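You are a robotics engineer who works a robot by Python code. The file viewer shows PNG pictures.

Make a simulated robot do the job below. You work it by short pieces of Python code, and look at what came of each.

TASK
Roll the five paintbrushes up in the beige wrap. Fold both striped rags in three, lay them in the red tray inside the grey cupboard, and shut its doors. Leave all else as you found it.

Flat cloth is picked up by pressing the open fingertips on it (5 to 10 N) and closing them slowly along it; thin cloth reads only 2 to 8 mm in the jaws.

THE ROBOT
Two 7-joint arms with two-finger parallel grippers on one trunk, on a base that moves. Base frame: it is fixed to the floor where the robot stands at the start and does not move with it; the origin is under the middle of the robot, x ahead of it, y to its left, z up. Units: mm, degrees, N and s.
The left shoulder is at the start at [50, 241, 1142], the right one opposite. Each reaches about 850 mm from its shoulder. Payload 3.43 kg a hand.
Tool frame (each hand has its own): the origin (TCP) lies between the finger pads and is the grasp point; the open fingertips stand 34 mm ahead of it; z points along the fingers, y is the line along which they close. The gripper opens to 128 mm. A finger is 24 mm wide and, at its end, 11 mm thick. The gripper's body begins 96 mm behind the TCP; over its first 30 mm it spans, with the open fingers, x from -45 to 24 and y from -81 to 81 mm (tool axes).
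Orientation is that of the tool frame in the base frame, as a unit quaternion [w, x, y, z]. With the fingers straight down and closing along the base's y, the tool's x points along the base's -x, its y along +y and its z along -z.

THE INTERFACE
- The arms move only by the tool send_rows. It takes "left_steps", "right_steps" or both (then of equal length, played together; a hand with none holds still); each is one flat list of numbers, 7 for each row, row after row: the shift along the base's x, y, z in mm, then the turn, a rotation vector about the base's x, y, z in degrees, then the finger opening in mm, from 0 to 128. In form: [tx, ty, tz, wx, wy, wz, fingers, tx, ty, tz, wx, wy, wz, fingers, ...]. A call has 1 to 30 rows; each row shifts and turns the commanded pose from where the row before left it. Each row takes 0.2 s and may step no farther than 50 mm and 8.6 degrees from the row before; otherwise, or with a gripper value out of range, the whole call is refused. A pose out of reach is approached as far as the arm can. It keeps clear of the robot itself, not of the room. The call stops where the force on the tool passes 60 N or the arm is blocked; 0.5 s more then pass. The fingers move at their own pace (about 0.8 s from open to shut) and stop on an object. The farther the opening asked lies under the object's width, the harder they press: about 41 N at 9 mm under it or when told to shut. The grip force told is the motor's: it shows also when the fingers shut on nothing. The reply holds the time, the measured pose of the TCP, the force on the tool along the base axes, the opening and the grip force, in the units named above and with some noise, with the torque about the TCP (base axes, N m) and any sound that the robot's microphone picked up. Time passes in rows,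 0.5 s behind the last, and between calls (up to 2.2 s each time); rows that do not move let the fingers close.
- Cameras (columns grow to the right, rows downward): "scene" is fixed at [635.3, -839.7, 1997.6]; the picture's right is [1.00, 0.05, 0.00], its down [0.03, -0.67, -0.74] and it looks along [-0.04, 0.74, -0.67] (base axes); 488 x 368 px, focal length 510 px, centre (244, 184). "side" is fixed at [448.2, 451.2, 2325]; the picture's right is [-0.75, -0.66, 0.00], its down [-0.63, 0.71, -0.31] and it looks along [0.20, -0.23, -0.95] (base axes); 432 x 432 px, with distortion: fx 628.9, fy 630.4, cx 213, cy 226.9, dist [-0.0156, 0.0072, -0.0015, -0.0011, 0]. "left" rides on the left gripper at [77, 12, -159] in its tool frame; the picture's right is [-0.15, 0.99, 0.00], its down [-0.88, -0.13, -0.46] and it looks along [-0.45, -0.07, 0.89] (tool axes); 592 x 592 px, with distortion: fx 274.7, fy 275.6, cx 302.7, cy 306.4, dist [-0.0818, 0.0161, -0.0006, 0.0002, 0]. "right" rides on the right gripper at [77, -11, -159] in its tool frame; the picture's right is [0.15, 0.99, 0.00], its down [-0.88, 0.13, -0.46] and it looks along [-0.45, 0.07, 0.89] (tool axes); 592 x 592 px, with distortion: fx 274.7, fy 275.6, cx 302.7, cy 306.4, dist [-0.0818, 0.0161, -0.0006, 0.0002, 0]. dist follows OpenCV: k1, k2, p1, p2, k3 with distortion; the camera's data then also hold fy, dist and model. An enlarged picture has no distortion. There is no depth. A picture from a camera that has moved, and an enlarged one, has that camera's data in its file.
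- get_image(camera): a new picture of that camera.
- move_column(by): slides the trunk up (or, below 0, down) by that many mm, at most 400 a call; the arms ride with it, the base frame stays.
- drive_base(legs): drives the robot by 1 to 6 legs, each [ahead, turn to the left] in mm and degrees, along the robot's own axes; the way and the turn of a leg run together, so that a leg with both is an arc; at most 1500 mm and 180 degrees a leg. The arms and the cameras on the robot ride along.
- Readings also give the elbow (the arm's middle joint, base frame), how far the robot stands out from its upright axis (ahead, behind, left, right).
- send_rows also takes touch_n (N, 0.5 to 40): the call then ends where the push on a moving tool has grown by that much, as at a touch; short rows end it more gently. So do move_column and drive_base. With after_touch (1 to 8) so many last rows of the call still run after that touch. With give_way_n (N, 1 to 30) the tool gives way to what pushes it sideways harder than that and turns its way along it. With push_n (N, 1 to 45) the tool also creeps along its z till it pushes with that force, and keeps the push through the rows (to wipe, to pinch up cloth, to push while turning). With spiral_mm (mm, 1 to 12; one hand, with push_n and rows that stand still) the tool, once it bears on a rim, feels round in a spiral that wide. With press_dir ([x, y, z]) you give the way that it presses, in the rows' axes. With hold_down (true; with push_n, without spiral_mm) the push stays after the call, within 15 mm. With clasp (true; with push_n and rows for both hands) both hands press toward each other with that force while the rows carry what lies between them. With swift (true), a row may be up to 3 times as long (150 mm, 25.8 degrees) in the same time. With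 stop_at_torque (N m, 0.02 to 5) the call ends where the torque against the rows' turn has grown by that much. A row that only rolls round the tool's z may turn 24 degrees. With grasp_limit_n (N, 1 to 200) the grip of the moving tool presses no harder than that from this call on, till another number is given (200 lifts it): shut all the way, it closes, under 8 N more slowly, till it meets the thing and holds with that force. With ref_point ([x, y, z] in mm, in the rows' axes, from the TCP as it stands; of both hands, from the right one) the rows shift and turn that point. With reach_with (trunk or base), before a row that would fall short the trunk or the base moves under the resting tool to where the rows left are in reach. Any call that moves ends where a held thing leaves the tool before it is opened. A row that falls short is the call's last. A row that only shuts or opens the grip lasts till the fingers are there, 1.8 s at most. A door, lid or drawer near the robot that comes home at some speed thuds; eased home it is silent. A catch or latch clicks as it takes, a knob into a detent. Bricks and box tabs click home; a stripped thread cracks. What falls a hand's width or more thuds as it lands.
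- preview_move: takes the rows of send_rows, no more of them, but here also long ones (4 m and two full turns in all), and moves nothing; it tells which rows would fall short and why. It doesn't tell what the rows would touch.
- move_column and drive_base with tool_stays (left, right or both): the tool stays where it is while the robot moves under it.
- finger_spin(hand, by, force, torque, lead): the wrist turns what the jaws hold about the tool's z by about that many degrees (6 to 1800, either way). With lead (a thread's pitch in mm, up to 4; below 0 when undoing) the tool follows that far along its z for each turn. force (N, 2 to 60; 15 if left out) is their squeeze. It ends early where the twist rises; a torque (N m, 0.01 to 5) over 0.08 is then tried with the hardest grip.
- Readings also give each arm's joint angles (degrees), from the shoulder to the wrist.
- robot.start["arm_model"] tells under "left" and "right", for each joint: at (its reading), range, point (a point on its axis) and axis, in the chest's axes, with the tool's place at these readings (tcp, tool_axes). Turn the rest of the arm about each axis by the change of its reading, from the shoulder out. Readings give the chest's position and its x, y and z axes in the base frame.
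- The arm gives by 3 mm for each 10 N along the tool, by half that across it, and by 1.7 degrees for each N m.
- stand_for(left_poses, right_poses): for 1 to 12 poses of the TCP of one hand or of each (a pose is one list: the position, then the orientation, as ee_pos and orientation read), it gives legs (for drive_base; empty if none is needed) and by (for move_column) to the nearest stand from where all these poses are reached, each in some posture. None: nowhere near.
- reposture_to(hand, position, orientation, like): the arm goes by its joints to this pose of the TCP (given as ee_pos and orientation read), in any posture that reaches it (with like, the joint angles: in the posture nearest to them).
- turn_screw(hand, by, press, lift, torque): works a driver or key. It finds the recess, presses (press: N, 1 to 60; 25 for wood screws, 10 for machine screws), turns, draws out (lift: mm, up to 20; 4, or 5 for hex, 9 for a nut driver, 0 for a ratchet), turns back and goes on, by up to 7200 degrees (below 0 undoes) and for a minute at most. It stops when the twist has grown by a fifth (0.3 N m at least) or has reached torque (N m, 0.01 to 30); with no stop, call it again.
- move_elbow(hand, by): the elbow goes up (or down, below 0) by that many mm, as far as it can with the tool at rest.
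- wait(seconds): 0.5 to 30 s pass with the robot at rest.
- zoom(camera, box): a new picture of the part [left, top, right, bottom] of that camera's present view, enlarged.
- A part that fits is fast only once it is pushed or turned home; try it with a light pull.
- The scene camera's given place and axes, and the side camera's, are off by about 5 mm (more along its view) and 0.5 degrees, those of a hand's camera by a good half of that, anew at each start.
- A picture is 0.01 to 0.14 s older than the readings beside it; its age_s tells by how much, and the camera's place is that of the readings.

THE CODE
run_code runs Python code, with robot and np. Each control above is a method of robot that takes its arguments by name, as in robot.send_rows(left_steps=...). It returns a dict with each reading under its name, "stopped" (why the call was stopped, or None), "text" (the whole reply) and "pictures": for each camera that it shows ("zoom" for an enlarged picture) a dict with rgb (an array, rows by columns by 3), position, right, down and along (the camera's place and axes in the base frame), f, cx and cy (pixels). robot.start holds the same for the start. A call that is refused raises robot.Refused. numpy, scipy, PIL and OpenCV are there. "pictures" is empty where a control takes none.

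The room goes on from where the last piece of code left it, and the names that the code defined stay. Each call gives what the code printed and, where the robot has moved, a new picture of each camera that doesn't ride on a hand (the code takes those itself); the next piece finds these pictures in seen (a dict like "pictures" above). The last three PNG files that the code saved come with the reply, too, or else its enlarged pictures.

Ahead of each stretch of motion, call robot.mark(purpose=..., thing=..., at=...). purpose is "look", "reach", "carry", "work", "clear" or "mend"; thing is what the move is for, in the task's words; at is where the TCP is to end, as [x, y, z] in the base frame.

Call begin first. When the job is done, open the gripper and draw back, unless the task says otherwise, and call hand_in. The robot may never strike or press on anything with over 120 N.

Request:
begin()

```text
The code runs in /workdir/runs/start0.
t: 0.0
left_ee_pos: [370.2, 369.2, 1287.4]
left_orientation: [-0.001, -0.001, 1.0, 0.0]
left_wrist_force: [0.0, 0.0, 0.0]
left_moment: [0.0, 0.0, 0.0]
left_width: 127.8
left_grip_force: 0.0
left_joint angles: [-10.5, 141.0, 35.2, 72.8, 137.6, -115.2, 15.7]
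left_elbow: [111.0, 427.1, 1383.0]
right_ee_pos: [304.4, -5.2, 1339.4]
right_orientation: [0.001, 0.0, 1.0, 0.003]
right_wrist_force: [0.0, 0.0, 0.0]
right_moment: [0.0, 0.0, 0.0]
right_width: 127.8
right_grip_force: 0.0
right_joint angles: [159.4, 1.4, -109.1, 57.2, -22.0, 115.1, -120.2]
right_elbow: [165.0, -230.0, 1430.0]
trunk travel left (down, up): [-313.0, 88.0]
robot x, y, heading: [1.8, 1.5, -0.2]
stands out: [420.0, 280.0, 500.0, 300.0]
chest position: [0.0, -0.0, 1141.7]
chest axes: [[1.0, 0.0, 0.0], [0.0, 1.0, 0.0], [0.0, 0.0, 1.0]]
at 0 s; pictures: scene, side
```

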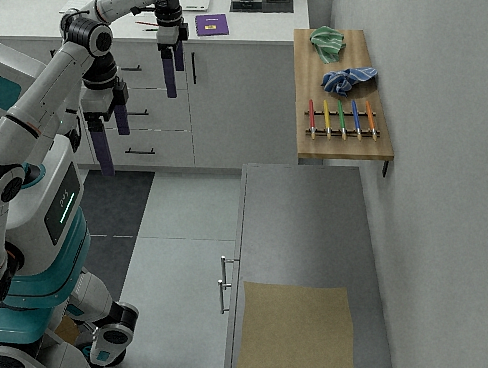

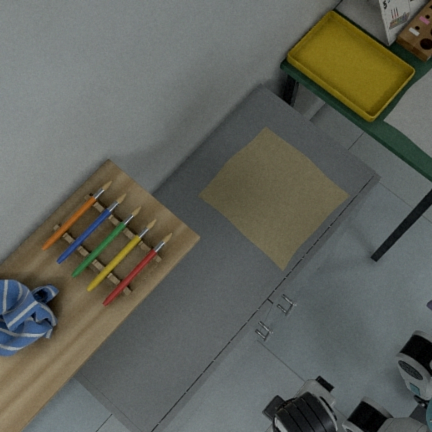

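```python
import numpy as np, cv2
from PIL import Image
print(robot.start.keys())
for k,v in robot.start.items():
    if k not in('pictures','text'): print(k, v)
for c,p in robot.start['pictures'].items():
    print(c,{k:v for k,v in p.items() if k!='rgb'})
l=robot.get_image(camera='left'); r=robot.get_image(camera='right')
Image.fromarray(l['pictures']['left']['rgb']).save('l.png')
Image.fromarray(r['pictures']['right']['rgb']).save('r.png')
print({k:v for k,v in l['pictures']['left'].items() if k!='rgb'})
```

```text
dict_keys(['stopped', 'text', 't', 'left_ee_pos', 'left_orientation', 'left_wrist_force', 'left_moment', 'left_width', 'left_grip_force', 'left_joint angles', 'left_elbow', 'right_ee_pos', 'right_orientation', 'right_wrist_force', 'right_moment', 'right_width', 'right_grip_force', 'right_joint angles', 'right_elbow', 'trunk travel left (down, up)', 'robot x, y, heading', 'stands out', 'chest position', 'chest axes', 'pictures', 'arm_model'])
stopped None
t 0.0
left_ee_pos [370.2, 369.2, 1287.4]
left_orientation [-0.001, -0.001, 1.0, 0.0]
left_wrist_force [0.0, 0.0, 0.0]
left_moment [0.0, 0.0, 0.0]
left_width 127.8
left_grip_force 0.0
left_joint angles [-10.5, 141.0, 35.2, 72.8, 137.6, -115.2, 15.7]
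left_elbow [111.0, 427.1, 1383.0]
right_ee_pos [304.4, -5.2, 1339.4]
right_orientation [0.001, 0.0, 1.0, 0.003]
right_wrist_force [0.0, 0.0, 0.0]
right_moment [0.0, 0.0, 0.0]
right_width 127.8
right_grip_force 0.0
right_joint angles [159.4, 1.4, -109.1, 57.2, -22.0, 115.1, -120.2]
right_elbow [165.0, -230.0, 1430.0]
trunk travel left (down, up) [-313.0, 88.0]
robot x, y, heading [1.8, 1.5, -0.2]
stands out [420.0, 280.0, 500.0, 300.0]
chest position [0.0, -0.0, 1141.7]
chest axes [[1.0, 0.0, 0.0], [0.0, 1.0, 0.0], [0.0, 0.0, 1.0]]
arm_model {'left': {'at': [-10.49, 140.96, 35.25, 72.83, 137.63, -115.2, 15.67], 'range': [[-66.0, 170.0], [-23.0, 147.0], [-147.0, 147.0], [2.0, 144.0], [-164.0, 164.0], [-115.0, 115.0], [-172.0, 172.0]], 'point': [[50.0, 176.7, 0.0], [50.0, 241.1, 0.0], [63.2, 299.7, 71.0], [111.2, 427.4, 240.9], [192.5, 418.9, 295.1], [370.5, 369.4, 381.8], [370.4, 369.4, 326.8]], 'axis': [[0.0, -1.0, 0.0], [0.9833, 0.0, -0.1821], [-0.1414, -0.6298, -0.7637], [0.4738, 0.6343, -0.6109], [-0.8722, 0.2424, -0.4248], [-0.2682, -0.9634, 0.001], [0.0012, 0.0007, 1.0]], 'slides': [False, False, False, False, False, False, False], 'tcp': [370.2, 369.2, 145.8], 'tool_axes': [[-1.0, -0.0019, 0.0012], [-0.0019, 1.0, -0.0007], [-0.0012, -0.0007, -1.0]]}, 'right': {'at': [159.44, 1.39, -109.13, 57.17, -21.99, 115.12, -120.2], 'range': [[-66.0, 170.0], [-23.0, 147.0], [-147.0, 147.0], [2.0, 144.0], [-164.0, 164.0], [-115.0, 115.0], [-172.0, 172.0]], 'point': [[50.0, -176.8, 0.0], [50.0, -241.2, 0.0], [82.7, -243.4, 87.1], [165.1, -229.8, 288.3], [211.3, -165.5, 346.2], [304.1, -6.3, 433.7], [304.2, -6.1, 378.7]], 'axis': [[0.0, -1.0, 0.0], [0.9363, 0.0, -0.3512], [0.3511, -0.0243, 0.936], [-0.8818, 0.3276, 0.3393], [0.4549, 0.7805, 0.4288], [-0.8642, 0.5031, 0.0011], [0.0014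, 0.0046, -1.0]], 'slides': [False, False, False, False, False, False, False], 'tcp': [304.4, -5.2, 197.7], 'tool_axes': [[-1.0, 0.0001, -0.0014], [0.0001, 1.0, 0.0046], [0.0014, 0.0046, -1.0]]}}
scene {'position': array([ 635.3, -839.7, 1997.6]), 'right': array([0.9988, 0.0498, 0.    ]), 'down': array([ 0.0335, -0.6716, -0.7401]), 'along': array([-0.0369,  0.7392, -0.6725]), 'f': 510.4, 'cx': 244.0, 'cy': 184.0, 'age_s': 0.085}
right {'position': array([ 227.4,  -17.4, 1499. ]), 'right': array([-0.1475,  0.989 ,  0.0051]), 'down': array([0.8796, 0.1287, 0.4581]), 'along': array([ 0.4524,  0.0721, -0.889 ]), 'f': 274.7, 'cx': 302.7, 'cy': 306.4, 'fy': 275.6, 'dist': array([-0.0818,  0.0161, -0.0006,  0.0002,  0.    ]), 'model': 'radial', 'age_s': 0.028}
left {'position': array([ 292.6,  379.7, 1446.7]), 'right': array([0.1435, 0.9896, 0.    ]), 'down': array([ 0.8813, -0.1278,  0.4551]), 'along': array([ 0.4503, -0.0653, -0.8904]), 'f': 274.7, 'cx': 302.7, 'cy': 306.4, 'fy': 275.6, 'dist': array([-0.0818,  0.0161, -0.0006,  0.0002,  0.    ]), 'model': 'radial', 'age_s': 0.025}
side {'position': array([ 448.2,  451.2, 2325. ]), 'right': array([-0.7486, -0.663 ,  0.    ]), 'down': array([-0.631 ,  0.7125, -0.3068]), 'along': array([ 0.2034, -0.2297, -0.9518]), 'f': 628.9, 'cx': 213.0, 'cy': 226.9, 'fy': 630.4, 'dist': array([-0.0156,  0.0072, -0.0015, -0.0011,  0.    ]), 'model': 'radial', 'age_s': 0.115}
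{'position': array([ 292.6,  379.7, 1446.7]), 'right': array([0.1435, 0.9896, 0.    ]), 'down': array([ 0.8813, -0.1278,  0.4551]), 'along': array([ 0.4503, -0.0653, -0.8904]), 'f': 274.7, 'cx': 302.7, 'cy': 306.4, 'fy': 275.6, 'dist': array([-0.0818,  0.0161, -0.0006,  0.0002,  0.    ]), 'model': 'radial', 'age_s': 0.025}
at 0 s; pictures: l.png, r.png
```

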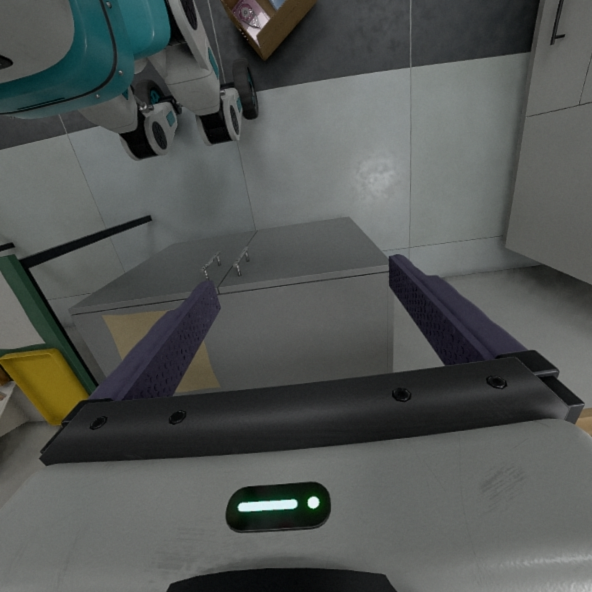

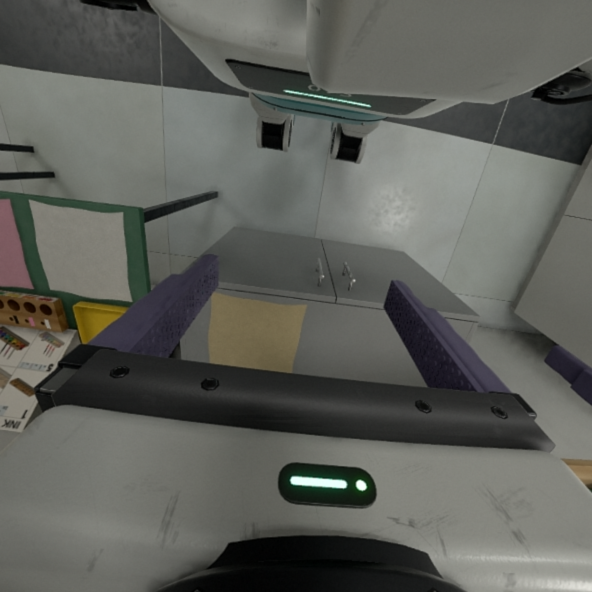

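```python
import inspect
def save(p,name,scale=1):
    im=Image.fromarray(p['rgb'])
    if scale!=1: im=im.resize((int(im.width*scale),int(im.height*scale)),Image.LANCZOS)
    im.save(name)
Z={}
def zoom(cam,box,name):
    r=robot.zoom(camera=cam,box=box)
    p=r['pictures']['zoom']; Z[name]=p; save(p,name+'.png')
    print(name,p['rgb'].shape,p['f'],p['cx'],p['cy'])
    return p
zoom('scene',[280,15,400,135],'z1')
zoom('side',[20,150,210,340],'z2')
zoom('side',[180,100,400,320],'z3')
```

```text
z1 (368, 488, 3) 1565.4 -50.4 518.3
z2 (432, 432, 3) 1428.1 438.7 174.5
z3 (432, 432, 3) 1231.6 64.5 248.7
at 0 s; pictures: z1.png, z2.png, z3.png
```

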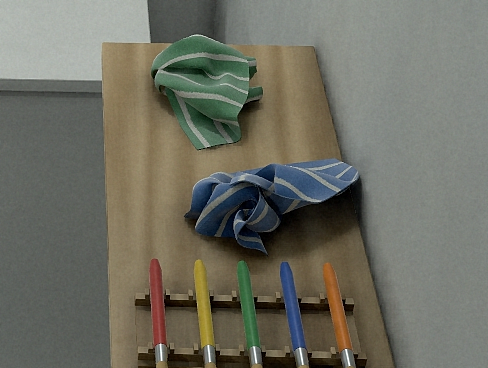

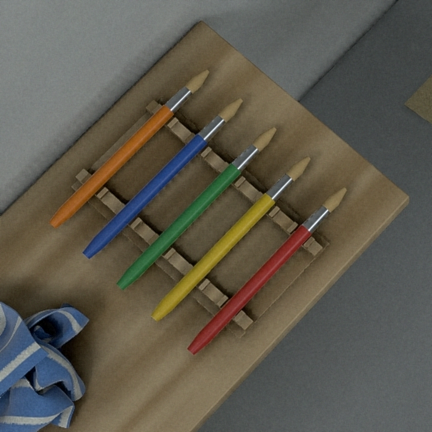

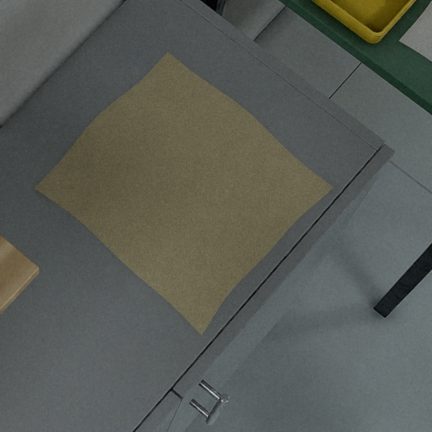

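```python
from scipy.spatial.transform import Rotation as Rot
def ray(p,u,v):
    fx=p['f']; fy=p.get('fy',fx)
    if 'dist' in p and p['dist'] is not None:
        K=np.array([[fx,0,p['cx']],[0,fy,p['cy']],[0,0,1.]])
        x,y=cv2.undistortPointsIter(np.array([[[u,v]]],float),K,np.array(p['dist'],float),None,None,(3,50,1e-9))[0,0]
    else:
        x=(u-p['cx'])/fx; y=(v-p['cy'])/fy
    d=x*np.array(p['right'])+y*np.array(p['down'])+np.array(p['along'])
    return np.array(p['position'],float), d/np.linalg.norm(d)
def onz(p,u,v,z):
    o,d=ray(p,u,v); return o+d*(z-o[2])/d[2]
def onx(p,u,v,x):
    o,d=ray(p,u,v); return o+d*(x-o[0])/d[0]
def tri(*obs):
    A=np.zeros((3,3));b=np.zeros(3);R=[]
    for p,u,v in obs:
        o,d=ray(p,u,v);M=np.eye(3)-np.outer(d,d);A+=M;b+=M@o;R.append((o,M))
    x=np.linalg.solve(A,b)
    return np.round(x,1),[round(float(np.linalg.norm(M@(x-o))),1) for o,M in R]
def proj(p,X):
    X=np.atleast_2d(np.array(X,float))-np.array(p['position'])
    z=X@np.array(p['along']);x=X@np.array(p['right'])/z;y=X@np.array(p['down'])/z
    if 'dist' in p and p['dist'] is not None:
        k1,k2,p1,p2,k3=p['dist'];r2=x*x+y*y;f=1+k1*r2+k2*r2*r2+k3*r2**3
        x,y=x*f+2*p1*x*y+p2*(r2+2*x*x),y*f+p1*(r2+2*y*y)+2*p2*x*y
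    return np.stack([x*p['f']+p['cx'],y*p.get('fy',p['f'])+p['cy']],1)
np.set_printoptions(precision=1,suppress=True,linewidth=150)
S0=robot.start['pictures']
L0=l['pictures']['left'];R0=r['pictures']['right']
zoom('scene',[285,85,405,175],'z4')
zoom('scene',[205,240,375,368],'z5')
zoom('side',[230,260,330,360],'z6')
```

```text
z4 (368, 488, 3) 2075.8 -166.7 403.6
z5 (368, 488, 3) 1465.3 112.0 -160.2
z6 (432, 432, 3) 2706.3 -73.2 -141.6
at 0 s; pictures: z4.png, z5.png, z6.png
```

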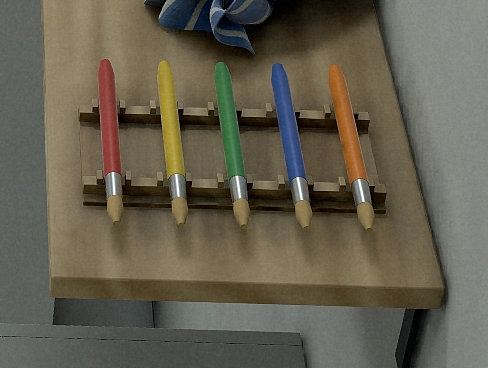

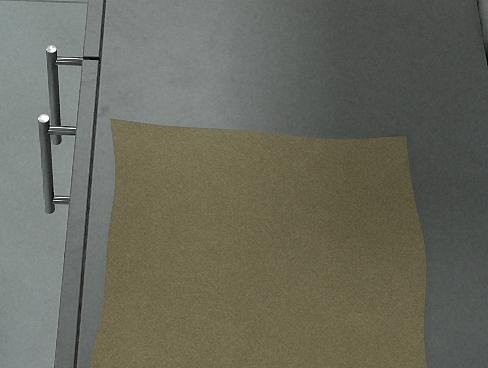

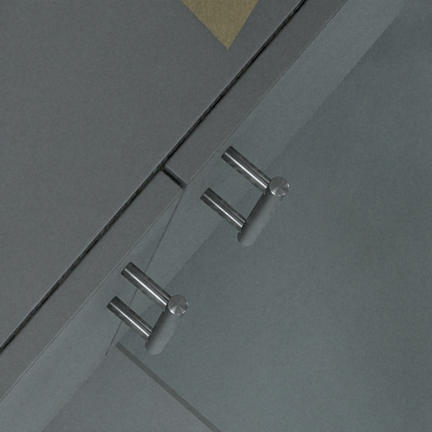

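```python
z1,z2,z3,z4,z5,z6=[Z['z%d'%i] for i in range(1,7)]
print('wrap near+y',tri((z5,111,119),(z3,202,334)))
print('wrap far+y',tri((z5,406,136),(z3,36,188)))
print('handle L top',tri((z5,51,49),(z6,177,305)))
print('handle R top',tri((z5,43,118),(z6,279,186)))
print('door gap top front',tri((z5,83,58),(z6,185,187)))
tips=[((116,223),(346,187)),((181,225),(310,157)),((244,227),(276,128)),((307,229),(242,98)),((369,230),(208,70))]
butts=[((105,60),(191,351)),((164,61),(155,318)),((221,63),(119,286)),((278,65),(85,255)),((335,66),(54,224))]
for t,b in zip(tips,butts):
    print(tri((z4,*t[0]),(z2,*t[1])),tri((z4,*b[0]),(z2,*b[1])))
print('shelf near corner',tri((z4,50,278),(z2,409,196)))
print('shelf far corner',tri((z4,444,289),(z2,200,20)))
print('cab corner +y near',tri((S0['scene'],243,164),(R0,478,317),(L0,390,265)))
print('cab corner -y near',tri((S0['side'],381,177),(L0,71,310)))
print('cab +y far',tri((S0['scene'],359,166),(S0['side'],77,380)))
```

```text
wrap near+y (array([578.4,  54.9, 804.6]), [11.3, 11.3])
wrap far+y (array([869.5,  46.5, 805.9]), [12.4, 12.4])
handle L top (array([506.5, 181.3, 756.8]), [11.4, 11.4])
handle R top (array([506. ,  88.4, 757.4]), [11.0, 11.0])
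door gap top front (array([544.9, 134.4, 801. ]), [11.5, 11.5])
(array([ 754. ,  235.3, 1182. ]), [10.3, 10.3]) (array([ 754.1,  421.1, 1185. ]), [11.5, 11.5])
(array([ 795.4,  235.7, 1181.3]), [10.7, 10.7]) (array([ 795.5,  421.1, 1185.2]), [11.9, 11.9])
(array([ 835.5,  235.6, 1180.9]), [11.0, 11.0]) (array([ 836.3,  421.6, 1184.3]), [11.4, 11.4])
(array([ 875.9,  235. , 1181.1]), [10.8, 10.8]) (array([ 876.4,  421.6, 1183.6]), [11.5, 11.5])
(array([ 915.7,  235.7, 1181.1]), [10.6, 10.6]) (array([ 915.4,  420.1, 1184.6]), [12.2, 12.2])
shelf near corner (array([ 712.7,  202.1, 1162.1]), [9.6, 9.6])
shelf far corner (array([ 962. ,  202.3, 1161.3]), [10.2, 10.2])
cab corner +y near (array([547.8, 571.6, 799.2]), [16.0, 5.0, 12.1])
cab corner -y near (array([ 534.6, -307. ,  808.3]), [0.3, 0.3])
cab +y far (array([870.9, 574.8, 802.1]), [106.5, 106.5])
at 0 s; pictures: none, as the robot has not moved
```

```python
import time, os
print(os.cpu_count())
zoom('scene',[70,30,210,190],'z7')
zoom('left',[100,0,340,200],'z8')
zoom('right',[180,200,490,390],'z9')
```

```text
2
z7 (368, 488, 3) 1174.0 483.2 354.2
z8 (592, 592, 3) 610.8 501.5 757.7
z9 (592, 592, 3) 503.8 231.4 317.8
at 0 s; pictures: z7.png, z8.png, z9.png
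```

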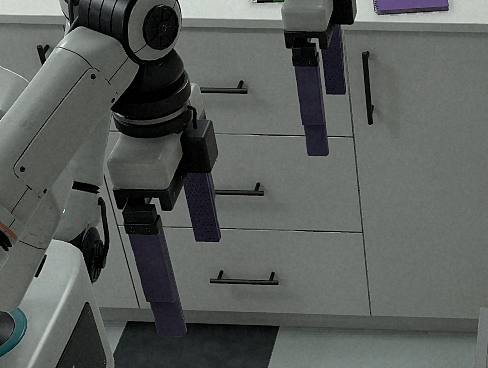

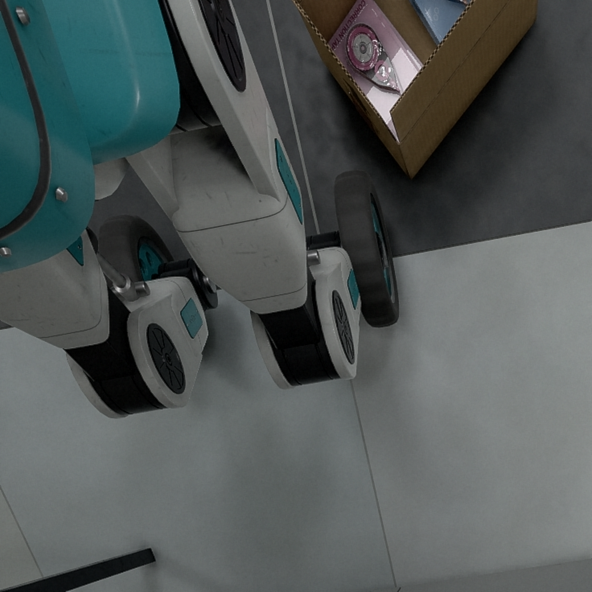

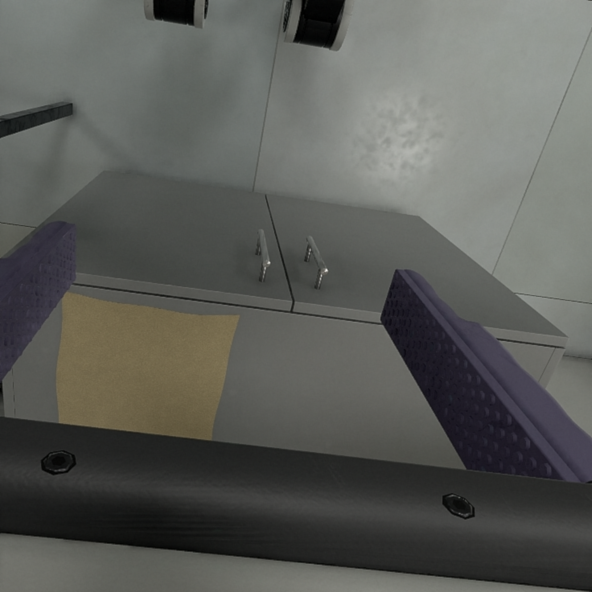

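```python
zoom('left',[170,200,290,320],'z10')
zoom('right',[280,230,380,330],'z11')
zoom('left',[320,190,420,290],'z12')
```

```text
z10 (592, 592, 3) 1309.6 652.4 523.5
z11 (592, 592, 3) 1608.2 133.8 452.0
z12 (592, 592, 3) 1573.6 -99.3 684.7
at 0 s; pictures: z10.png, z11.png, z12.png
```

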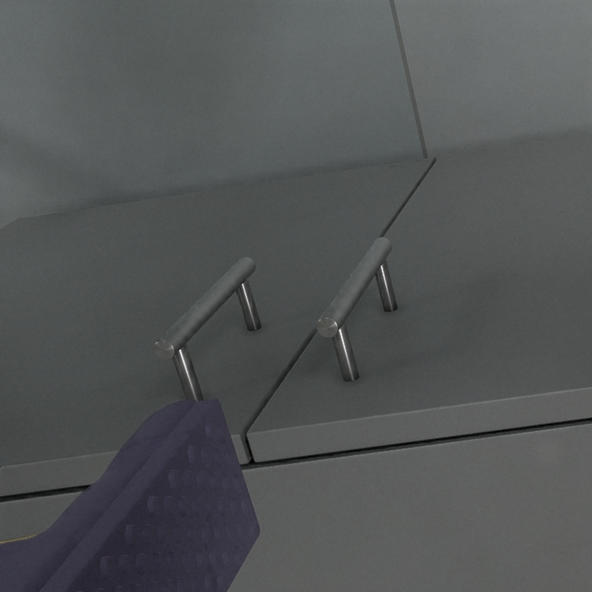

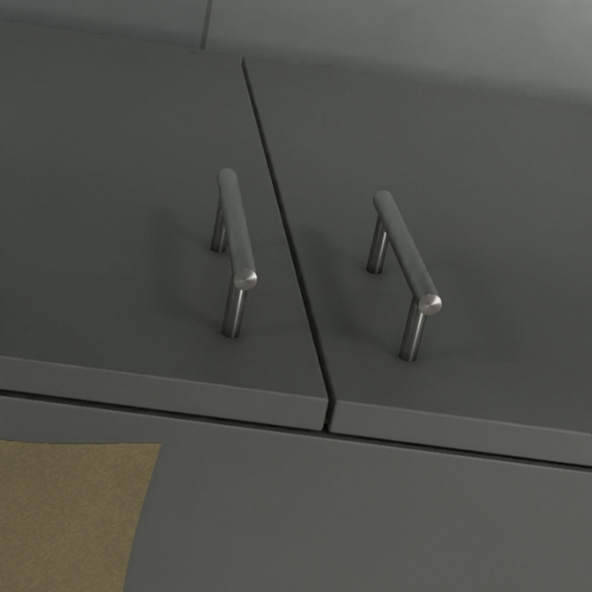

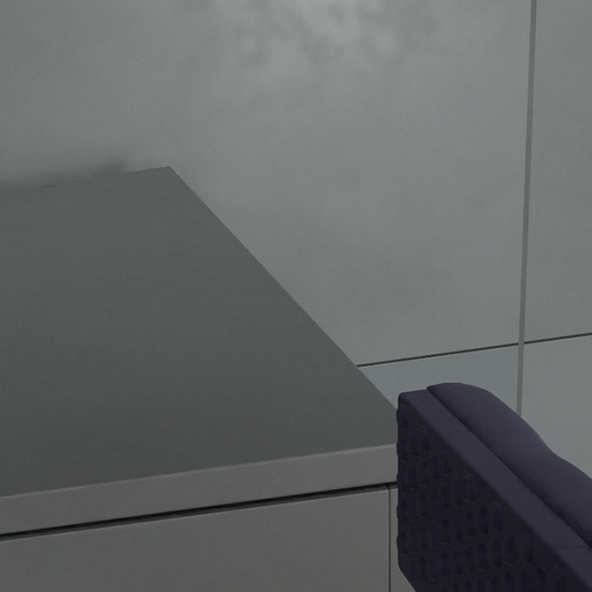

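```python
zoom('scene',[230,130,400,258],'z13')
zoom('side',[240,60,432,280],'z14')
zoom('left',[40,200,240,400],'z15')
```

```text
z13 (368, 488, 3) 1465.3 40.2 155.3
z14 (432, 432, 3) 1234.9 -14.6 327.3
z15 (592, 592, 3) 733.2 760.0 313.9
at 0 s; pictures: z13.png, z14.png, z15.png
```

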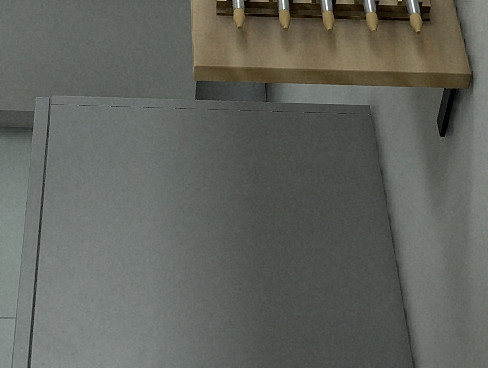

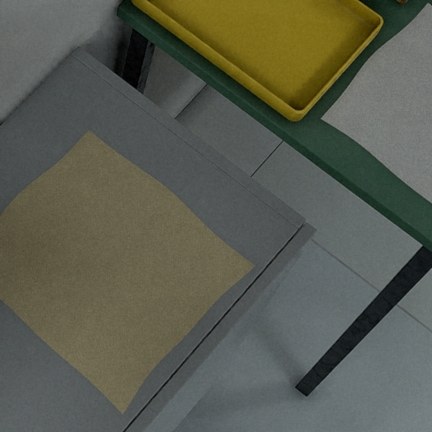

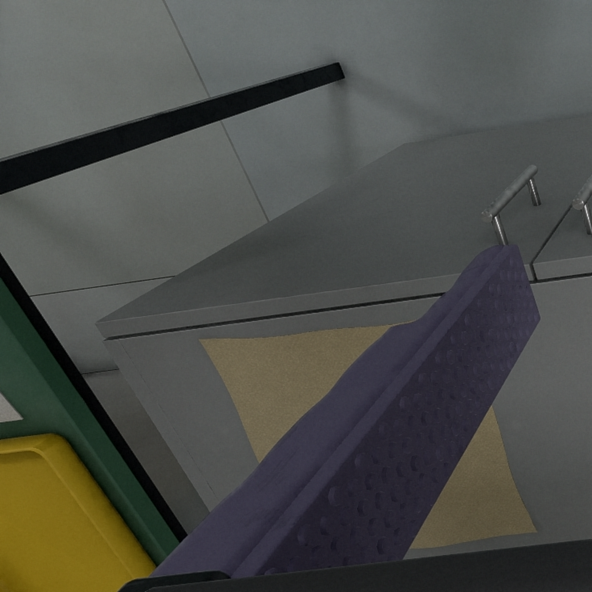

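```python
from scipy.optimize import least_squares
CAMS=['scene','side','left','right']
for n,c in dict(z1='scene',z2='side',z3='side',z4='scene',z5='scene',z6='side',z7='scene',z8='left',z9='right',z10='left',z11='right',z12='left',z13='scene',z14='side',z15='left').items(): Z[n]['cam']=c
for c in ('scene','side'): S0[c]['cam']=c
L0['cam']='left';R0['cam']='right'
CORR={c:np.zeros(6) for c in CAMS}
def corr(p,C=None):
    C=CORR if C is None else C
    k=C[p['cam']]
    A=np.stack([p['right'],p['down'],p['along']],1).astype(float)
    U,_,Vt=np.linalg.svd(A);A=U@Vt
    q=dict(p);q['position']=np.array(p['position'],float)+A@k[:3]
    B=A@Rot.from_rotvec(np.radians(k[3:])).as_matrix()
    q['right'],q['down'],q['along']=B[:,0],B[:,1],B[:,2]
    return q
def zoom(cam,box,name):
    r=robot.zoom(camera=cam,box=box)
    p=r['pictures']['zoom']; p['cam']=cam; Z[name]=p; save(p,name+'.png')
    return p
def pic(cam,name,scale=1,sv=True):
    p=robot.get_image(camera=cam)['pictures'][cam]; p['cam']=cam; Z[name]=p
    if sv: save(p,name+'.png',scale)
    return p
def Q(q): return Rot.from_quat([q[1],q[2],q[3],q[0]])
OBS={}  # name -> list of (pic,u,v,sigma_px)
KNOWN={} # name -> (xyz, sigma)
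def ob(n,*a):
    OBS[n]=[(Z[k] if isinstance(k,str) else k,u,v) for k,u,v in a]
ob('wA',('z5',111,119),('z3',202,334),('z11',161,444))
ob('wB',('z5',406,136),('z3',36,188),('z15',538,533))
ob('wC',('z3',333,187),('z15',200,339),('z9',64,292))
ob('hL',('z5',51,49),('z6',177,305),('z10',327,327),('z11',430,304))
ob('hR',('z5',43,118),('z6',279,186),('z10',164,349),('z11',245,279))
ob('gap',('z5',83,58),('z6',185,187),('z10',244,434),('z11',332,400))
ob('pL2',('z6',111,303),('z10',391,307),('z11',374,269))
ob('pL1',('z6',126,269),('z10',351,376),('z11',408,356))
ob('pR2',('z6',205,195),('z10',254,326),('z11',218,248))
ob('pR1',('z6',226,152),('z11',231,333))
ob('cR',('z14',317,230),('z15',96,322))
ob('cL',('z13',36,96),('z9',568,337))
ob('gapb',('z10',435,158),('z11',243,58))
ob('cLb',('z12',171,166),('z9',418,215))
for i,(t,b) in enumerate(zip(tips,butts)):
    ob('t%d'%i,('z4',*t[0]),('z2',*t[1])); ob('b%d'%i,('z4',*b[0]),('z2',*b[1]))
ob('s1',('z4',50,278),('z2',409,196)); ob('s2',('z4',444,289),('z2',200,20))
def toolpt(st,h,v): return np.array(st[h+'_ee_pos'])+Q(st[h+'_orientation']).apply(v)
st=robot.start
for n,h,v,u in [('f1','right',[12,-75,34],(158,335)),('f2','right',[-12,-75,34],(186,335)),('f3','right',[12,64,34],(196,241)),('f4','right',[-12,64,34],(221,241)),
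                ('f5','left',[12,-75,34],(308,155)),('f6','left',[-12,-75,34],(328,155)),('f7','left',[12,64,34],(327,94)),('f8','left',[-12,64,34],(346,94))]:
    ob(n,('z7',*u)); KNOWN[n]=(toolpt(st,h,v),2.5)
LEVEL=[['wA','wB','wC'],['gap','cR','cL'],['hL','hR'],['s1','s2'],['gapb','cLb'],['t0','t4'],['b0','b4']]
def BA(verbose=True):
    names=list(OBS); X0=[]
    for n in names:
        X0.append(KNOWN[n][0] if n in KNOWN and np.all(np.isfinite(KNOWN[n][0])) else (tri(*[(corr(p),u,v) for p,u,v in OBS[n]])[0]))
    x0=np.r_[np.concatenate([CORR[c] for c in CAMS]),np.ravel(X0)]
    def res(x,det=False):
        C={c:x[6*i:6*i+6] for i,c in enumerate(CAMS)};X=dict(zip(names,x[24:].reshape(-1,3)));r=[];cache={};D={}
        for c in CAMS:
            s=[5,5,8,.5,.5,.5] if c in('scene','side') else [3,3,4,.3,.3,.3]
            r+=list(C[c]/np.array(s))
        for n in names:
            for p,u,v in OBS[n]:
                if id(p) not in cache: cache[id(p)]=corr(p,C)
                q=cache[id(p)]; e=proj(q,X[n])[0]-[u-0.0,v-0.0]
                dist=np.linalg.norm(X[n]-q['position'])
                sg=np.hypot(1.0,0.8*p['f']/dist)
                r+=list(e/sg); D.setdefault(n,[]).append(np.round(e*dist/p['f'],1))
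            if n in KNOWN: r+=list(np.nan_to_num((X[n]-KNOWN[n][0])/KNOWN[n][1]))
        for g in LEVEL:
            for a in g[1:]: r.append((X[a][2]-X[g[0]][2])/0.7)
        return (X,D,C) if det else np.array(r)
    s=least_squares(res,x0,loss='soft_l1',f_scale=2)
    X,D,C=res(s.x,True); CORR.update(C)
    if verbose:
        for c in CAMS: print(c,np.round(C[c],2).tolist())
        for n in names: print(n,X[n],[d.tolist() for d in D[n]])
    return X
PT=BA()
```

```text
scene [-3.18, 2.16, -1.77, -0.28, -0.65, -0.06]
side [0.25, -0.16, 1.04, 0.23, 0.09, -0.05]
left [0.84, -0.76, 3.53, -0.03, 0.13, -0.08]
right [-2.43, -1.26, -2.63, 0.37, -0.11, 0.18]
wA [569.9  46.3 802.1] [[-0.7, -0.7], [-0.2, 0.1], [-0.4, 0.3]]
wB [862.4  40.  802.4] [[-0.2, 0.4], [-2.4, -0.3], [-0.7, -1.4]]
wC [ 567.5 -222.8  802.1] [[-0.1, 0.4], [-0.1, 0.6], [-0.0, -0.6]]
hL [497.6 172.  753.1] [[0.2, -0.4], [0.2, -0.1], [0.3, -0.3], [-0.3, 0.1]]
hR [497.5  78.9 753.1] [[0.1, 0.4], [0.1, 0.2], [-0.2, 0.1], [0.2, 0.1]]
gap [536.6 125.5 797. ] [[0.0, -0.0], [-0.5, -0.2], [-0.4, -0.2], [0.2, -0.2]]
pL2 [534.4 172.5 605. ] [[0.3, -0.0], [0.3, 0.1], [-0.1, 0.0]]
pL1 [534.2 172.3 734.2] [[0.3, -0.0], [0.3, 0.1], [-0.1, -0.0]]
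pR2 [534.2  79.3 605.3] [[0.4, -0.5], [0.4, 0.1], [0.2, -0.2]]
pR1 [535.   79.2 733.2] [[0.0, 0.1], [-0.1, 0.0]]
cR [ 536.5 -320.6  796.9] [[-0.1, 0.4], [-0.3, 0.3]]
cL [535.5 573.6 797. ] [[0.4, 0.1], [0.1, -0.6]]
gapb [534.3 127.1  97.8] [[0.9, 0.3], [-0.6, -0.5]]
cLb [532.6 572.   97.8] [[-0.7, -0.2], [5.9, 3.2]]
t0 [ 745.9  229.2 1178.3] [[0.2, 0.0], [0.2, 0.2]]
b0 [ 745.2  415.2 1180.7] [[-0.2, -0.1], [-0.1, -0.2]]
t1 [ 787.3  229.7 1177.9] [[-0.0, 0.0], [-0.0, -0.0]]
b1 [ 786.5  415.3 1180.9] [[-0.4, 0.1], [-0.4, -0.3]]
t2 [ 827.3  229.9 1177.6] [[-0.3, 0.1], [-0.3, -0.3]]
b2 [ 827.2  416.  1180.3] [[0.1, -0.0], [0.1, 0.1]]
t3 [ 867.6  229.5 1178. ] [[-0.0, 0.0], [-0.0, -0.0]]
b3 [ 867.2  416.1 1179.7] [[0.1, -0.0], [0.1, 0.1]]
t4 [ 907.2  230.3 1178.2] [[0.2, -0.1], [0.2, 0.1]]
b4 [ 906.2  414.8 1180.8] [[-0.6, 0.3], [-0.6, -0.4]]
s1 [ 704.7  195.5 1158.6] [[0.7, -0.1], [0.7, 0.6]]
s2 [ 953.5  197.1 1158.6] [[0.5, -0.1], [0.5, 0.5]]
f1 [ 292.5  -79.7 1305.2] [[-0.0, 0.1]]
f2 [ 317.4  -79.  1305.6] [[-0.2, 0.2]]
f3 [ 293.1   58.9 1305.4] [[-0.2, -0.1]]
f4 [ 317.6   59.4 1305.8] [[-0.3, 0.0]]
f5 [ 358.   294.3 1253.7] [[0.1, 0.1]]
f6 [ 381.4  294.5 1254.1] [[0.3, 0.3]]
f7 [ 358.   433.  1253.1] [[-0.0, -0.1]]
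f8 [ 381.8  433.2 1253.4] [[0.1, 0.0]]
at 0 s; pictures: none, as the robot has not moved
```

```python
def topview(p,z,xr,yr,s=2.0,name=None,grid=50,gain=1.0,pts=None):
    # image: up=+x, left=+y
    q=corr(p)
    xs=np.arange(xr[1],xr[0],-1/s); ys=np.arange(yr[1],yr[0],-1/s)
    XX,YY=np.meshgrid(xs,ys,indexing='ij')
    uv=proj(q,np.stack([XX.ravel(),YY.ravel(),np.full(XX.size,z)],1)).astype(np.float32)
    im=cv2.remap(p['rgb'],uv[:,0].reshape(XX.shape),uv[:,1].reshape(XX.shape),cv2.INTER_CUBIC)
    im=np.clip(im.astype(float)*gain,0,255).astype(np.uint8)
    if grid:
        ov=im.copy()
        for x in range(int(np.ceil(xr[0]/grid))*grid,int(xr[1])+1,grid):
            v=int((xr[1]-x)*s); cv2.line(ov,(0,v),(im.shape[1],v),(255,255,255),1)
        for y in range(int(np.ceil(yr[0]/grid))*grid,int(yr[1])+1,grid):
            u=int((yr[1]-y)*s); cv2.line(ov,(u,0),(u,im.shape[0]),(255,255,255),1)
        im=cv2.addWeighted(im,0.8,ov,0.2,0)
        for x in range(int(np.ceil(xr[0]/grid))*grid,int(xr[1])+1,grid):
            cv2.putText(im,str(x),(2,int((xr[1]-x)*s)-2),0,0.4,(255,255,0),1)
        for y in range(int(np.ceil(yr[0]/grid))*grid,int(yr[1])+1,grid):
            cv2.putText(im,str(y),(int((yr[1]-y)*s)+2,12),0,0.4,(0,255,255),1)
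    if pts is not None:
        for P in pts: cv2.circle(im,(int((yr[1]-P[1])*s),int((xr[1]-P[0])*s)),3,(255,0,0),-1)
    if name: Image.fromarray(im).save(name+'.png')
    return im
topview(S0['side'],802,(500,1000),(-400,600),1.0,'t1',gain=1.4)
topview(S0['scene'],1175,(650,1000),(170,900),1.5,'t2',gain=1.3)
topview(L0,0,(-700,700),(-700,1000),0.6,'t3',grid=100,gain=1.3)
print('box corner',onz(corr(Z['z8']),411,178,0))
print('table leg',onz(corr(Z['z14']),301,392,0))
print('knee', tri((corr(Z['z8']),318,384),(corr(R0),346,160)))
```

```text
box corner [-149.5  282.4    0. ]
table leg [ 401.5 -429.2    0. ]
knee (array([175.3, 132.3, 416.3]), [3.8, 3.8])
at 0 s; pictures: t1.png, t2.png, t3.png
```

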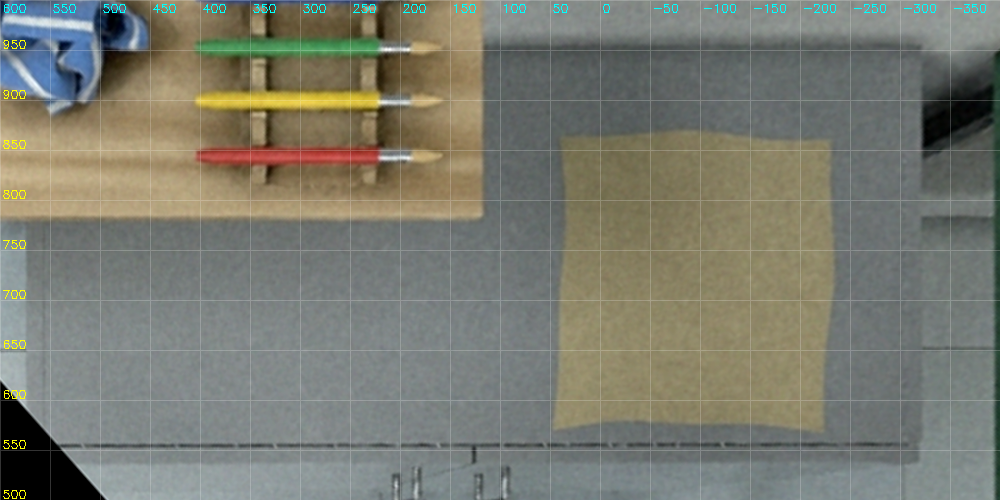

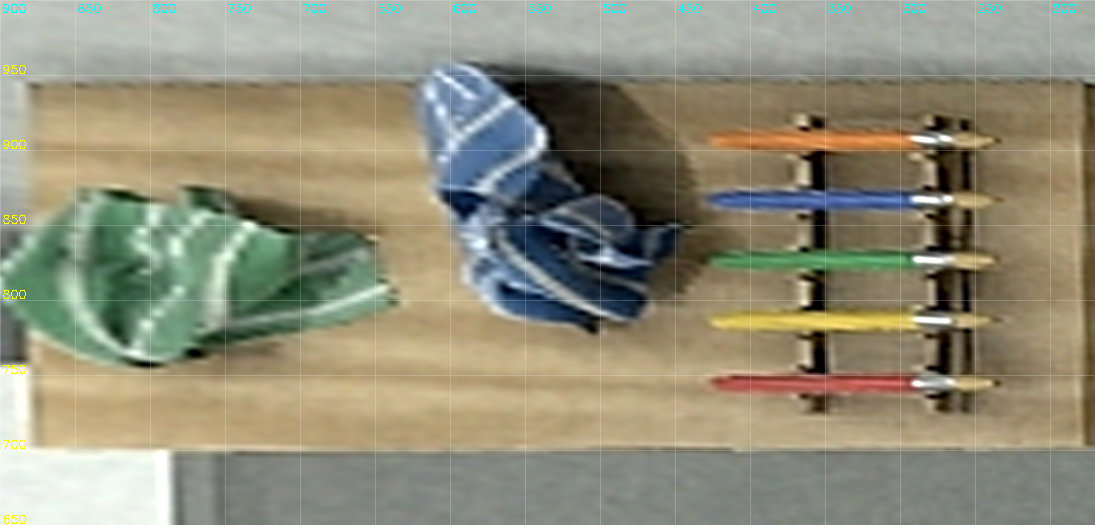

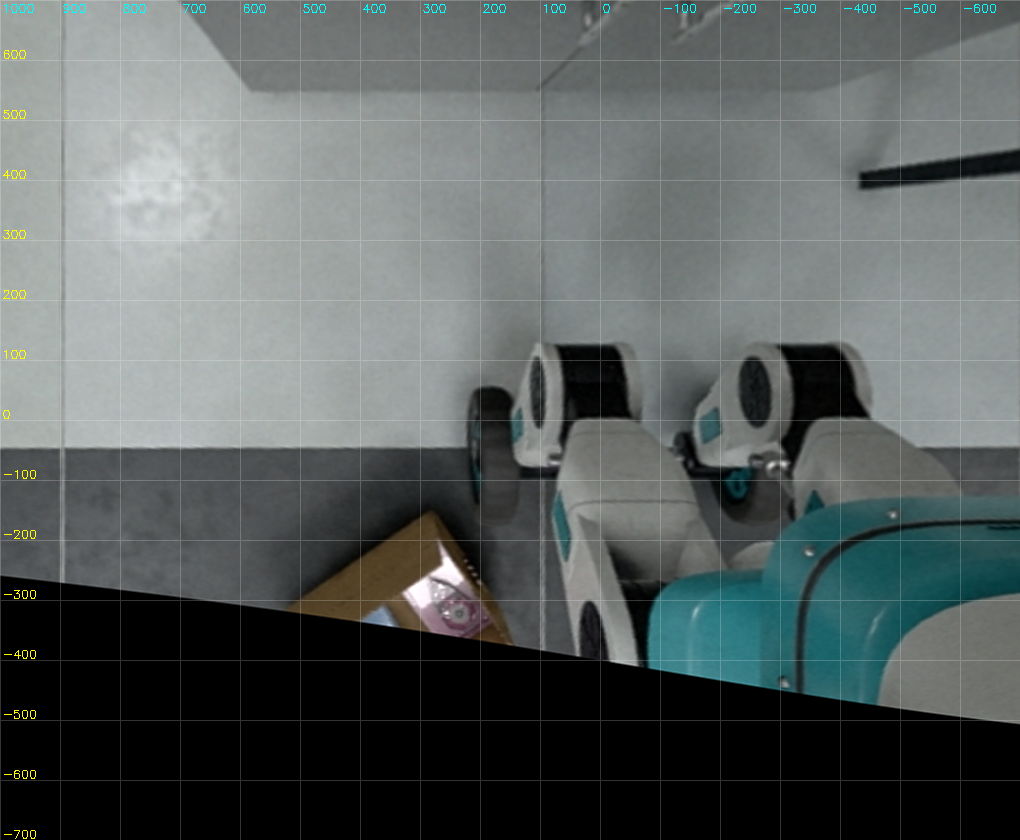

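```python
import shutil
print(shutil.which('gcc'),shutil.which('cc'))
try:
    import numba; print('numba')
except Exception as e: print(e)
AM=robot.start['arm_model']
def rodr(a,t):
    K=np.array([[0,-a[2],a[1]],[a[2],0,-a[0]],[-a[1],a[0],0]]);return np.eye(3)+np.sin(t)*K+(1-np.cos(t))*K@K
_M={h:dict(P=np.array(AM[h]['point'],float),A=np.array([np.array(a)/np.linalg.norm(a) for a in AM[h]['axis']]),at=np.array(AM[h]['at']),rng=np.array(AM[h]['range']),tcp=np.array(AM[h]['tcp']),T=np.array(AM[h]['tool_axes']).T) for h in('left','right')}
def fk(h,q):
    m=_M[h];R=np.eye(3);t=np.zeros(3);pts=[];ax=[]
    for i in range(7):
        pts.append(R@m['P'][i]+t);ax.append(R@m['A'][i])
        Ri=rodr(m['A'][i],np.radians(q[i]-m['at'][i]));ti=m['P'][i]-Ri@m['P'][i]
        t=R@ti+t;R=R@Ri
    return R@m['tcp']+t,R@m['T'],np.array(pts),np.array(ax)
for h in('left','right'):
    p,R,pts,ax=fk(h,np.zeros(7));print(h,p,'\n',np.round(R,2).tolist(),'\n',pts,'\n',np.round(ax,2).tolist())
print(robot.preview_move(left_steps=[375,-53,-90,0,0,90,30])['text'])
```

```text
None None
No module named 'numba'
left [  49.9  241.  -846.1] 
 [[-1.0, 0.0, 0.0], [0.0, 1.0, 0.0], [-0.0, 0.0, -1.0]] 
 [[  50.   176.7    0. ]
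 [  50.   241.1    0. ]
 [  50.   241.1  -93. ]
 [  70.   241.1 -310. ]
 [  49.9  241.1 -406. ]
 [  49.9  241.1 -610.1]
 [  49.8  241.1 -665.1]] 
 [[0.0, -1.0, 0.0], [1.0, 0.0, -0.0], [0.0, -0.0, 1.0], [-0.0, -1.0, 0.0], [-0.0, 0.0, 1.0], [-0.0, -1.0, -0.0], [-0.0, -0.0, 1.0]]
right [  49.9 -241.1 -846. ] 
 [[-1.0, 0.0, 0.0], [0.0, 1.0, -0.0], [-0.0, -0.0, -1.0]] 
 [[  50.  -176.8    0. ]
 [  50.  -241.2    0. ]
 [  50.  -241.1  -93.1]
 [  69.9 -241.2 -310. ]
 [  49.9 -241.2 -406. ]
 [  49.9 -241.2 -610. ]
 [  50.  -241.1 -665. ]] 
 [[0.0, -1.0, 0.0], [-1.0, 0.0, 0.0], [-0.0, -0.0, -1.0], [-0.0, -1.0, 0.0], [0.0, -0.0, -1.0], [-0.0, -1.0, 0.0], [0.0, -0.0, -1.0]]
left hand would fall short: row 1 (row 1: joint 2, 6 at its end (1 is at the shoulder); short by 284.0 mm and 65.0 degrees; no clear posture reaches the last pose from here; it does with the base 300.0 mm ahead and 0.0 to the left; with reach_with the robot looks for a place from which the rows are in reach)
at 0 s; pictures: scene, side
```

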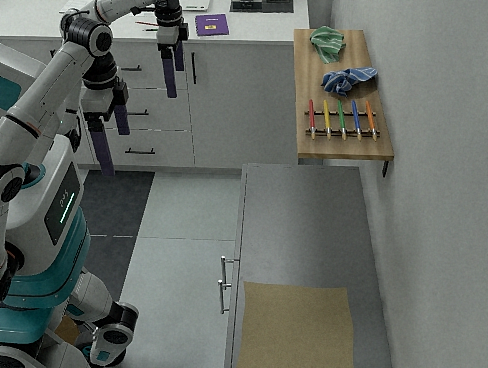

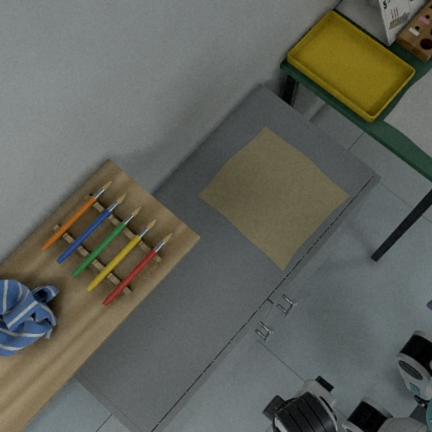

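```python
def Rx(a):return Rot.from_euler('x',a,degrees=True).as_matrix()
def Ry(a):return Rot.from_euler('y',a,degrees=True).as_matrix()
def Rz(a):return Rot.from_euler('z',a,degrees=True).as_matrix()
R00=np.diag([-1.,1,-1])
def ori(yaw=0,lean=0,side=0):
    # yaw about vertical first, then lean (hand body toward the robot, about y), then side (hand body toward +y)
    return Rx(-side)@Ry(-lean)@Rz(yaw)@R00
def quat(R):
    q=Rot.from_matrix(R).as_quat();return [float(q[3]),float(q[0]),float(q[1]),float(q[2])]
RNG=np.array(AM['left']['range'])
def wrap(a):return (a+180)%360-180
def ik_all(h,pos,R,base=(0,0,0,1142),step=6):
    B=Rz(base[2]);p=B.T@(np.array(pos,float)-[base[0],base[1],base[3]]);R=B.T@R
    sg=1 if h=='left' else -1
    S=np.array([50,241.1*sg,0]);W=p-236*R[:,2];d=np.linalg.norm(W-S)
    l1=np.hypot(310,20);l2=np.hypot(300,20)
    c=(d*d-l1*l1-l2*l2)/(2*l1*l2)
    if abs(c)>1:return []
    q4=np.degrees(np.arccos(c))+np.degrees(np.arctan(20/310)+np.arctan(20/300))
    if q4>144:return []
    E0=np.array([20,0,-310.]);W0=E0+Ry(-q4)@np.array([-20,0,-300.])
    u0=W0/np.linalg.norm(W0);v0=E0-(E0@u0)*u0;v0/=np.linalg.norm(v0)
    u=(W-S)/d;a=np.array([0,0,-1.])-u*(-u[2]);a/=np.linalg.norm(a);b=np.cross(u,a)*sg
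    F0=np.stack([u0,v0,np.cross(u0,v0)],1);out=[]
    for ps in np.arange(-180,180,step):
        v=np.cos(np.radians(ps))*a+np.sin(np.radians(ps))*b
        Rs=np.stack([u,v,np.cross(u,v)],1)@F0.T
        e=Rot.from_matrix(Rs).as_euler('YXZ',degrees=True)
        Rw=(Rs@Ry(-q4)).T@R@R00.T
        w=Rot.from_matrix(Rw).as_euler('ZYZ',degrees=True)
        for e_ in (e,wrap(np.array([e[0]+180,180-e[1],e[2]+180]))):
            for w_ in (w,wrap(np.array([w[0]+180,-w[1],w[2]+180]))):
                q=np.array([-e_[0],sg*e_[1],sg*e_[2],q4,sg*w_[0],-w_[1],sg*w_[2]])
                m=np.minimum(q-RNG[:,0],RNG[:,1]-q)
                if m.min()>=0:
                    out.append(dict(ps=ps,q=q,m=m.min(),E=B@(S+Rs@E0)+[base[0],base[1],base[3]],W=B@W+[base[0],base[1],base[3]]))
    return out
def show_ik(h,pos,R,base,maxn=8):
    s=ik_all(h,pos,R,base)
    print(h,np.round(pos),'n',len(s))
    groups={}
    for x in s: groups.setdefault((x['q'][5]>0,x['q'][1]>90),[]).append(x)
    for k,g in groups.items():
        b=max(g,key=lambda x:x['m']);print('   q6>0,q2>90',tuple(int(i) for i in k),'ps',sorted(int(x['ps']) for x in g)[::max(1,len(g)-1)],'best ps',b['ps'],np.round(b['q']).astype(int),'m %.0f'%b['m'],'E',np.round(b['E']).astype(int))
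import warnings;warnings.filterwarnings('ignore')
s=ik_all('left',[370.2,369.2,1287.4-20],R00);print(len(s)); 
x=s[0];p,R,_,_=fk('left',x['q']);print(p,np.round(R,2).tolist())
s=ik_all('right',[404.4,-105.2,1000],ori(30,20,10));x=s[3];p,R,_,_=fk('right',x['q']);print(p,np.abs(R-ori(30,20,10)).max())
base=(250,0,0,1225)
for yaw in(90,-90):
    print('yaw',yaw, ori(yaw)[:,0])
    show_ik('left',[745,316,1205],ori(yaw,25),base)
    show_ik('left',[745,316,1265],ori(yaw,25),base)
    show_ik('left',[897,316,1205],ori(yaw,25),base)
    show_ik('left',[890,316,1265],ori(yaw,25),base)
    show_ik('left',[780,-88,835],ori(yaw,25),base)
    show_ik('left',[780,-88,835],ori(yaw,0),base)
```

```text
25
[370.2 369.1 125.4] [[-1.0, 0.0, -0.0], [0.0, 1.0, -0.0], [0.0, -0.0, -1.0]]
[ 404.3 -105.3 -142. ] 4.941456388651844e-05
yaw 90 [-0. -1.  0.]
left [ 745  316 1205] n 40
   q6>0,q2>90 (0, 0) ps [60, 114] best ps 96 [ 138   60 -114  105  100  -84  132] m 31 E [ 419  501 1347]
   q6>0,q2>90 (1, 0) ps [60, 114] best ps 96 [ 138   60 -114  105  -80   84  -48] m 31 E [ 419  501 1347]
   q6>0,q2>90 (0, 1) ps [84, 138] best ps 102 [-34 122  55 105 104 -79 131] m 25 E [ 409  495 1367]
   q6>0,q2>90 (1, 1) ps [84, 138] best ps 102 [-34 122  55 105 -76  79 -49] m 25 E [ 409  495 1367]
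left [ 745  316 1265] n 44
   q6>0,q2>90 (0, 0) ps [-150, 120] best ps 96 [ 144   55 -113   97  106  -89  128] m 26 E [ 420  486 1374]
   q6>0,q2>90 (1, 0) ps [-150, 120] best ps 96 [ 144   55 -113   97  -74   89  -52] m 26 E [ 420  486 1374]
   q6>0,q2>90 (0, 1) ps [78, 132] best ps 96 [-36 125  67  97 106 -89 128] m 22 E [ 420  486 1374]
   q6>0,q2>90 (1, 1) ps [78, 132] best ps 96 [-36 125  67  97 -74  89 -52] m 22 E [ 420  486 1374]
left [ 897  316 1205] n 82
   q6>0,q2>90 (0, 0) ps [-144, 132] best ps 102 [ 121   38 -109   64  101  -79  114] m 36 E [ 522  417 1352]
   q6>0,q2>90 (1, 0) ps [-144, 132] best ps 102 [ 121   38 -109   64  -79   79  -66] m 36 E [ 522  417 1352]
   q6>0,q2>90 (0, 1) ps [96, 120] best ps 102 [-59 142  71  64 101 -79 114] m 5 E [ 522  417 1352]
   q6>0,q2>90 (1, 1) ps [96, 120] best ps 102 [-59 142  71  64 -79  79 -66] m 5 E [ 522  417 1352]
left [ 890  316 1265] n 80
   q6>0,q2>90 (0, 0) ps [-150, 132] best ps 108 [ 129   33 -116   56  110  -82  109] m 31 E [ 514  395 1389]
   q6>0,q2>90 (1, 0) ps [-150, 132] best ps 108 [ 129   33 -116   56  -70   82  -71] m 31 E [ 514  395 1389]
   q6>0,q2>90 (0, 1) ps [84, 102] best ps 84 [-64 145  92  56  89 -93 111] m 2 E [ 537  404 1343]
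   q6>0,q2>90 (1, 1) ps [84, 102] best ps 84 [-64 145  92  56 -91  93 -69] m 2 E [ 537  404 1343]
left [780 -88 835] n 31
   q6>0,q2>90 (0, 0) ps [6, 78] best ps 48 [ 51  -8 -70  66  22 -84 156] m 15 E [ 542  179 1040]
   q6>0,q2>90 (1, 0) ps [42, 144] best ps 72 [  64   -6  -88   66 -140   77  -13] m 17 E [ 576  191 1091]
left [780 -88 835] n 30
   q6>0,q2>90 (0, 0) ps [36, 120] best ps 78 [ 72 -20 -88  28  75 -78 138] m 3 E [ 571  118 1136]
   q6>0,q2>90 (1, 0) ps [36, 120] best ps 78 [  72  -20  -88   28 -105   78  -42] m 3 E [ 571  118 1136]
yaw -90 [-0.  1.  0.]
left [ 745  316 1205] n 40
   q6>0,q2>90 (0, 0) ps [60, 114] best ps 96 [ 138   60 -114  105  100  -84  -48] m 31 E [ 419  501 1347]
   q6>0,q2>90 (1, 0) ps [60, 114] best ps 96 [ 138   60 -114  105  -80   84  132] m 31 E [ 419  501 1347]
   q6>0,q2>90 (0, 1) ps [84, 138] best ps 102 [-34 122  55 105 104 -79 -49] m 25 E [ 409  495 1367]
   q6>0,q2>90 (1, 1) ps [84, 138] best ps 102 [-34 122  55 105 -76  79 131] m 25 E [ 409  495 1367]
left [ 745  316 1265] n 44
   q6>0,q2>90 (0, 0) ps [-150, 120] best ps 96 [ 144   55 -113   97  106  -89  -52] m 26 E [ 420  486 1374]
   q6>0,q2>90 (1, 0) ps [-150, 120] best ps 96 [ 144   55 -113   97  -74   89  128] m 26 E [ 420  486 1374]
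   q6>0,q2>90 (0, 1) ps [78, 132] best ps 96 [-36 125  67  97 106 -89 -52] m 22 E [ 420  486 1374]
   q6>0,q2>90 (1, 1) ps [78, 132] best ps 96 [-36 125  67  97 -74  89 128] m 22 E [ 420  486 1374]
left [ 897  316 1205] n 82
   q6>0,q2>90 (0, 0) ps [-144, 132] best ps 102 [ 121   38 -109   64  101  -79  -66] m 36 E [ 522  417 1352]
   q6>0,q2>90 (1, 0) ps [-144, 132] best ps 102 [ 121   38 -109   64  -79   79  114] m 36 E [ 522  417 1352]
   q6>0,q2>90 (0, 1) ps [96, 120] best ps 102 [-59 142  71  64 101 -79 -66] m 5 E [ 522  417 1352]
   q6>0,q2>90 (1, 1) ps [96, 120] best ps 102 [-59 142  71  64 -79  79 114] m 5 E [ 522  417 1352]
left [ 890  316 1265] n 80
   q6>0,q2>90 (0, 0) ps [-150, 132] best ps 108 [ 129   33 -116   56  110  -82  -71] m 31 E [ 514  395 1389]
   q6>0,q2>90 (1, 0) ps [-150, 132] best ps 108 [ 129   33 -116   56  -70   82  109] m 31 E [ 514  395 1389]
   q6>0,q2>90 (0, 1) ps [84, 102] best ps 84 [-64 145  92  56  89 -93 -69] m 2 E [ 537  404 1343]
   q6>0,q2>90 (1, 1) ps [84, 102] best ps 84 [-64 145  92  56 -91  93 111] m 2 E [ 537  404 1343]
left [780 -88 835] n 31
   q6>0,q2>90 (0, 0) ps [6, 144] best ps 72 [ 64  -6 -88  66  40 -77 -13] m 17 E [ 576  191 1091]
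   q6>0,q2>90 (1, 0) ps [42, 78] best ps 54 [  54   -7  -74   66 -153   82  159] m 11 E [ 552  184 1052]
left [780 -88 835] n 30
   q6>0,q2>90 (0, 0) ps [36, 120] best ps 78 [ 72 -20 -88  28  75 -78 -42] m 3 E [ 571  118 1136]
   q6>0,q2>90 (1, 0) ps [36, 120] best ps 78 [  72  -20  -88   28 -105   78  138] m 3 E [ 571  118 1136]
at 0 s; pictures: none, as the robot has not moved
```

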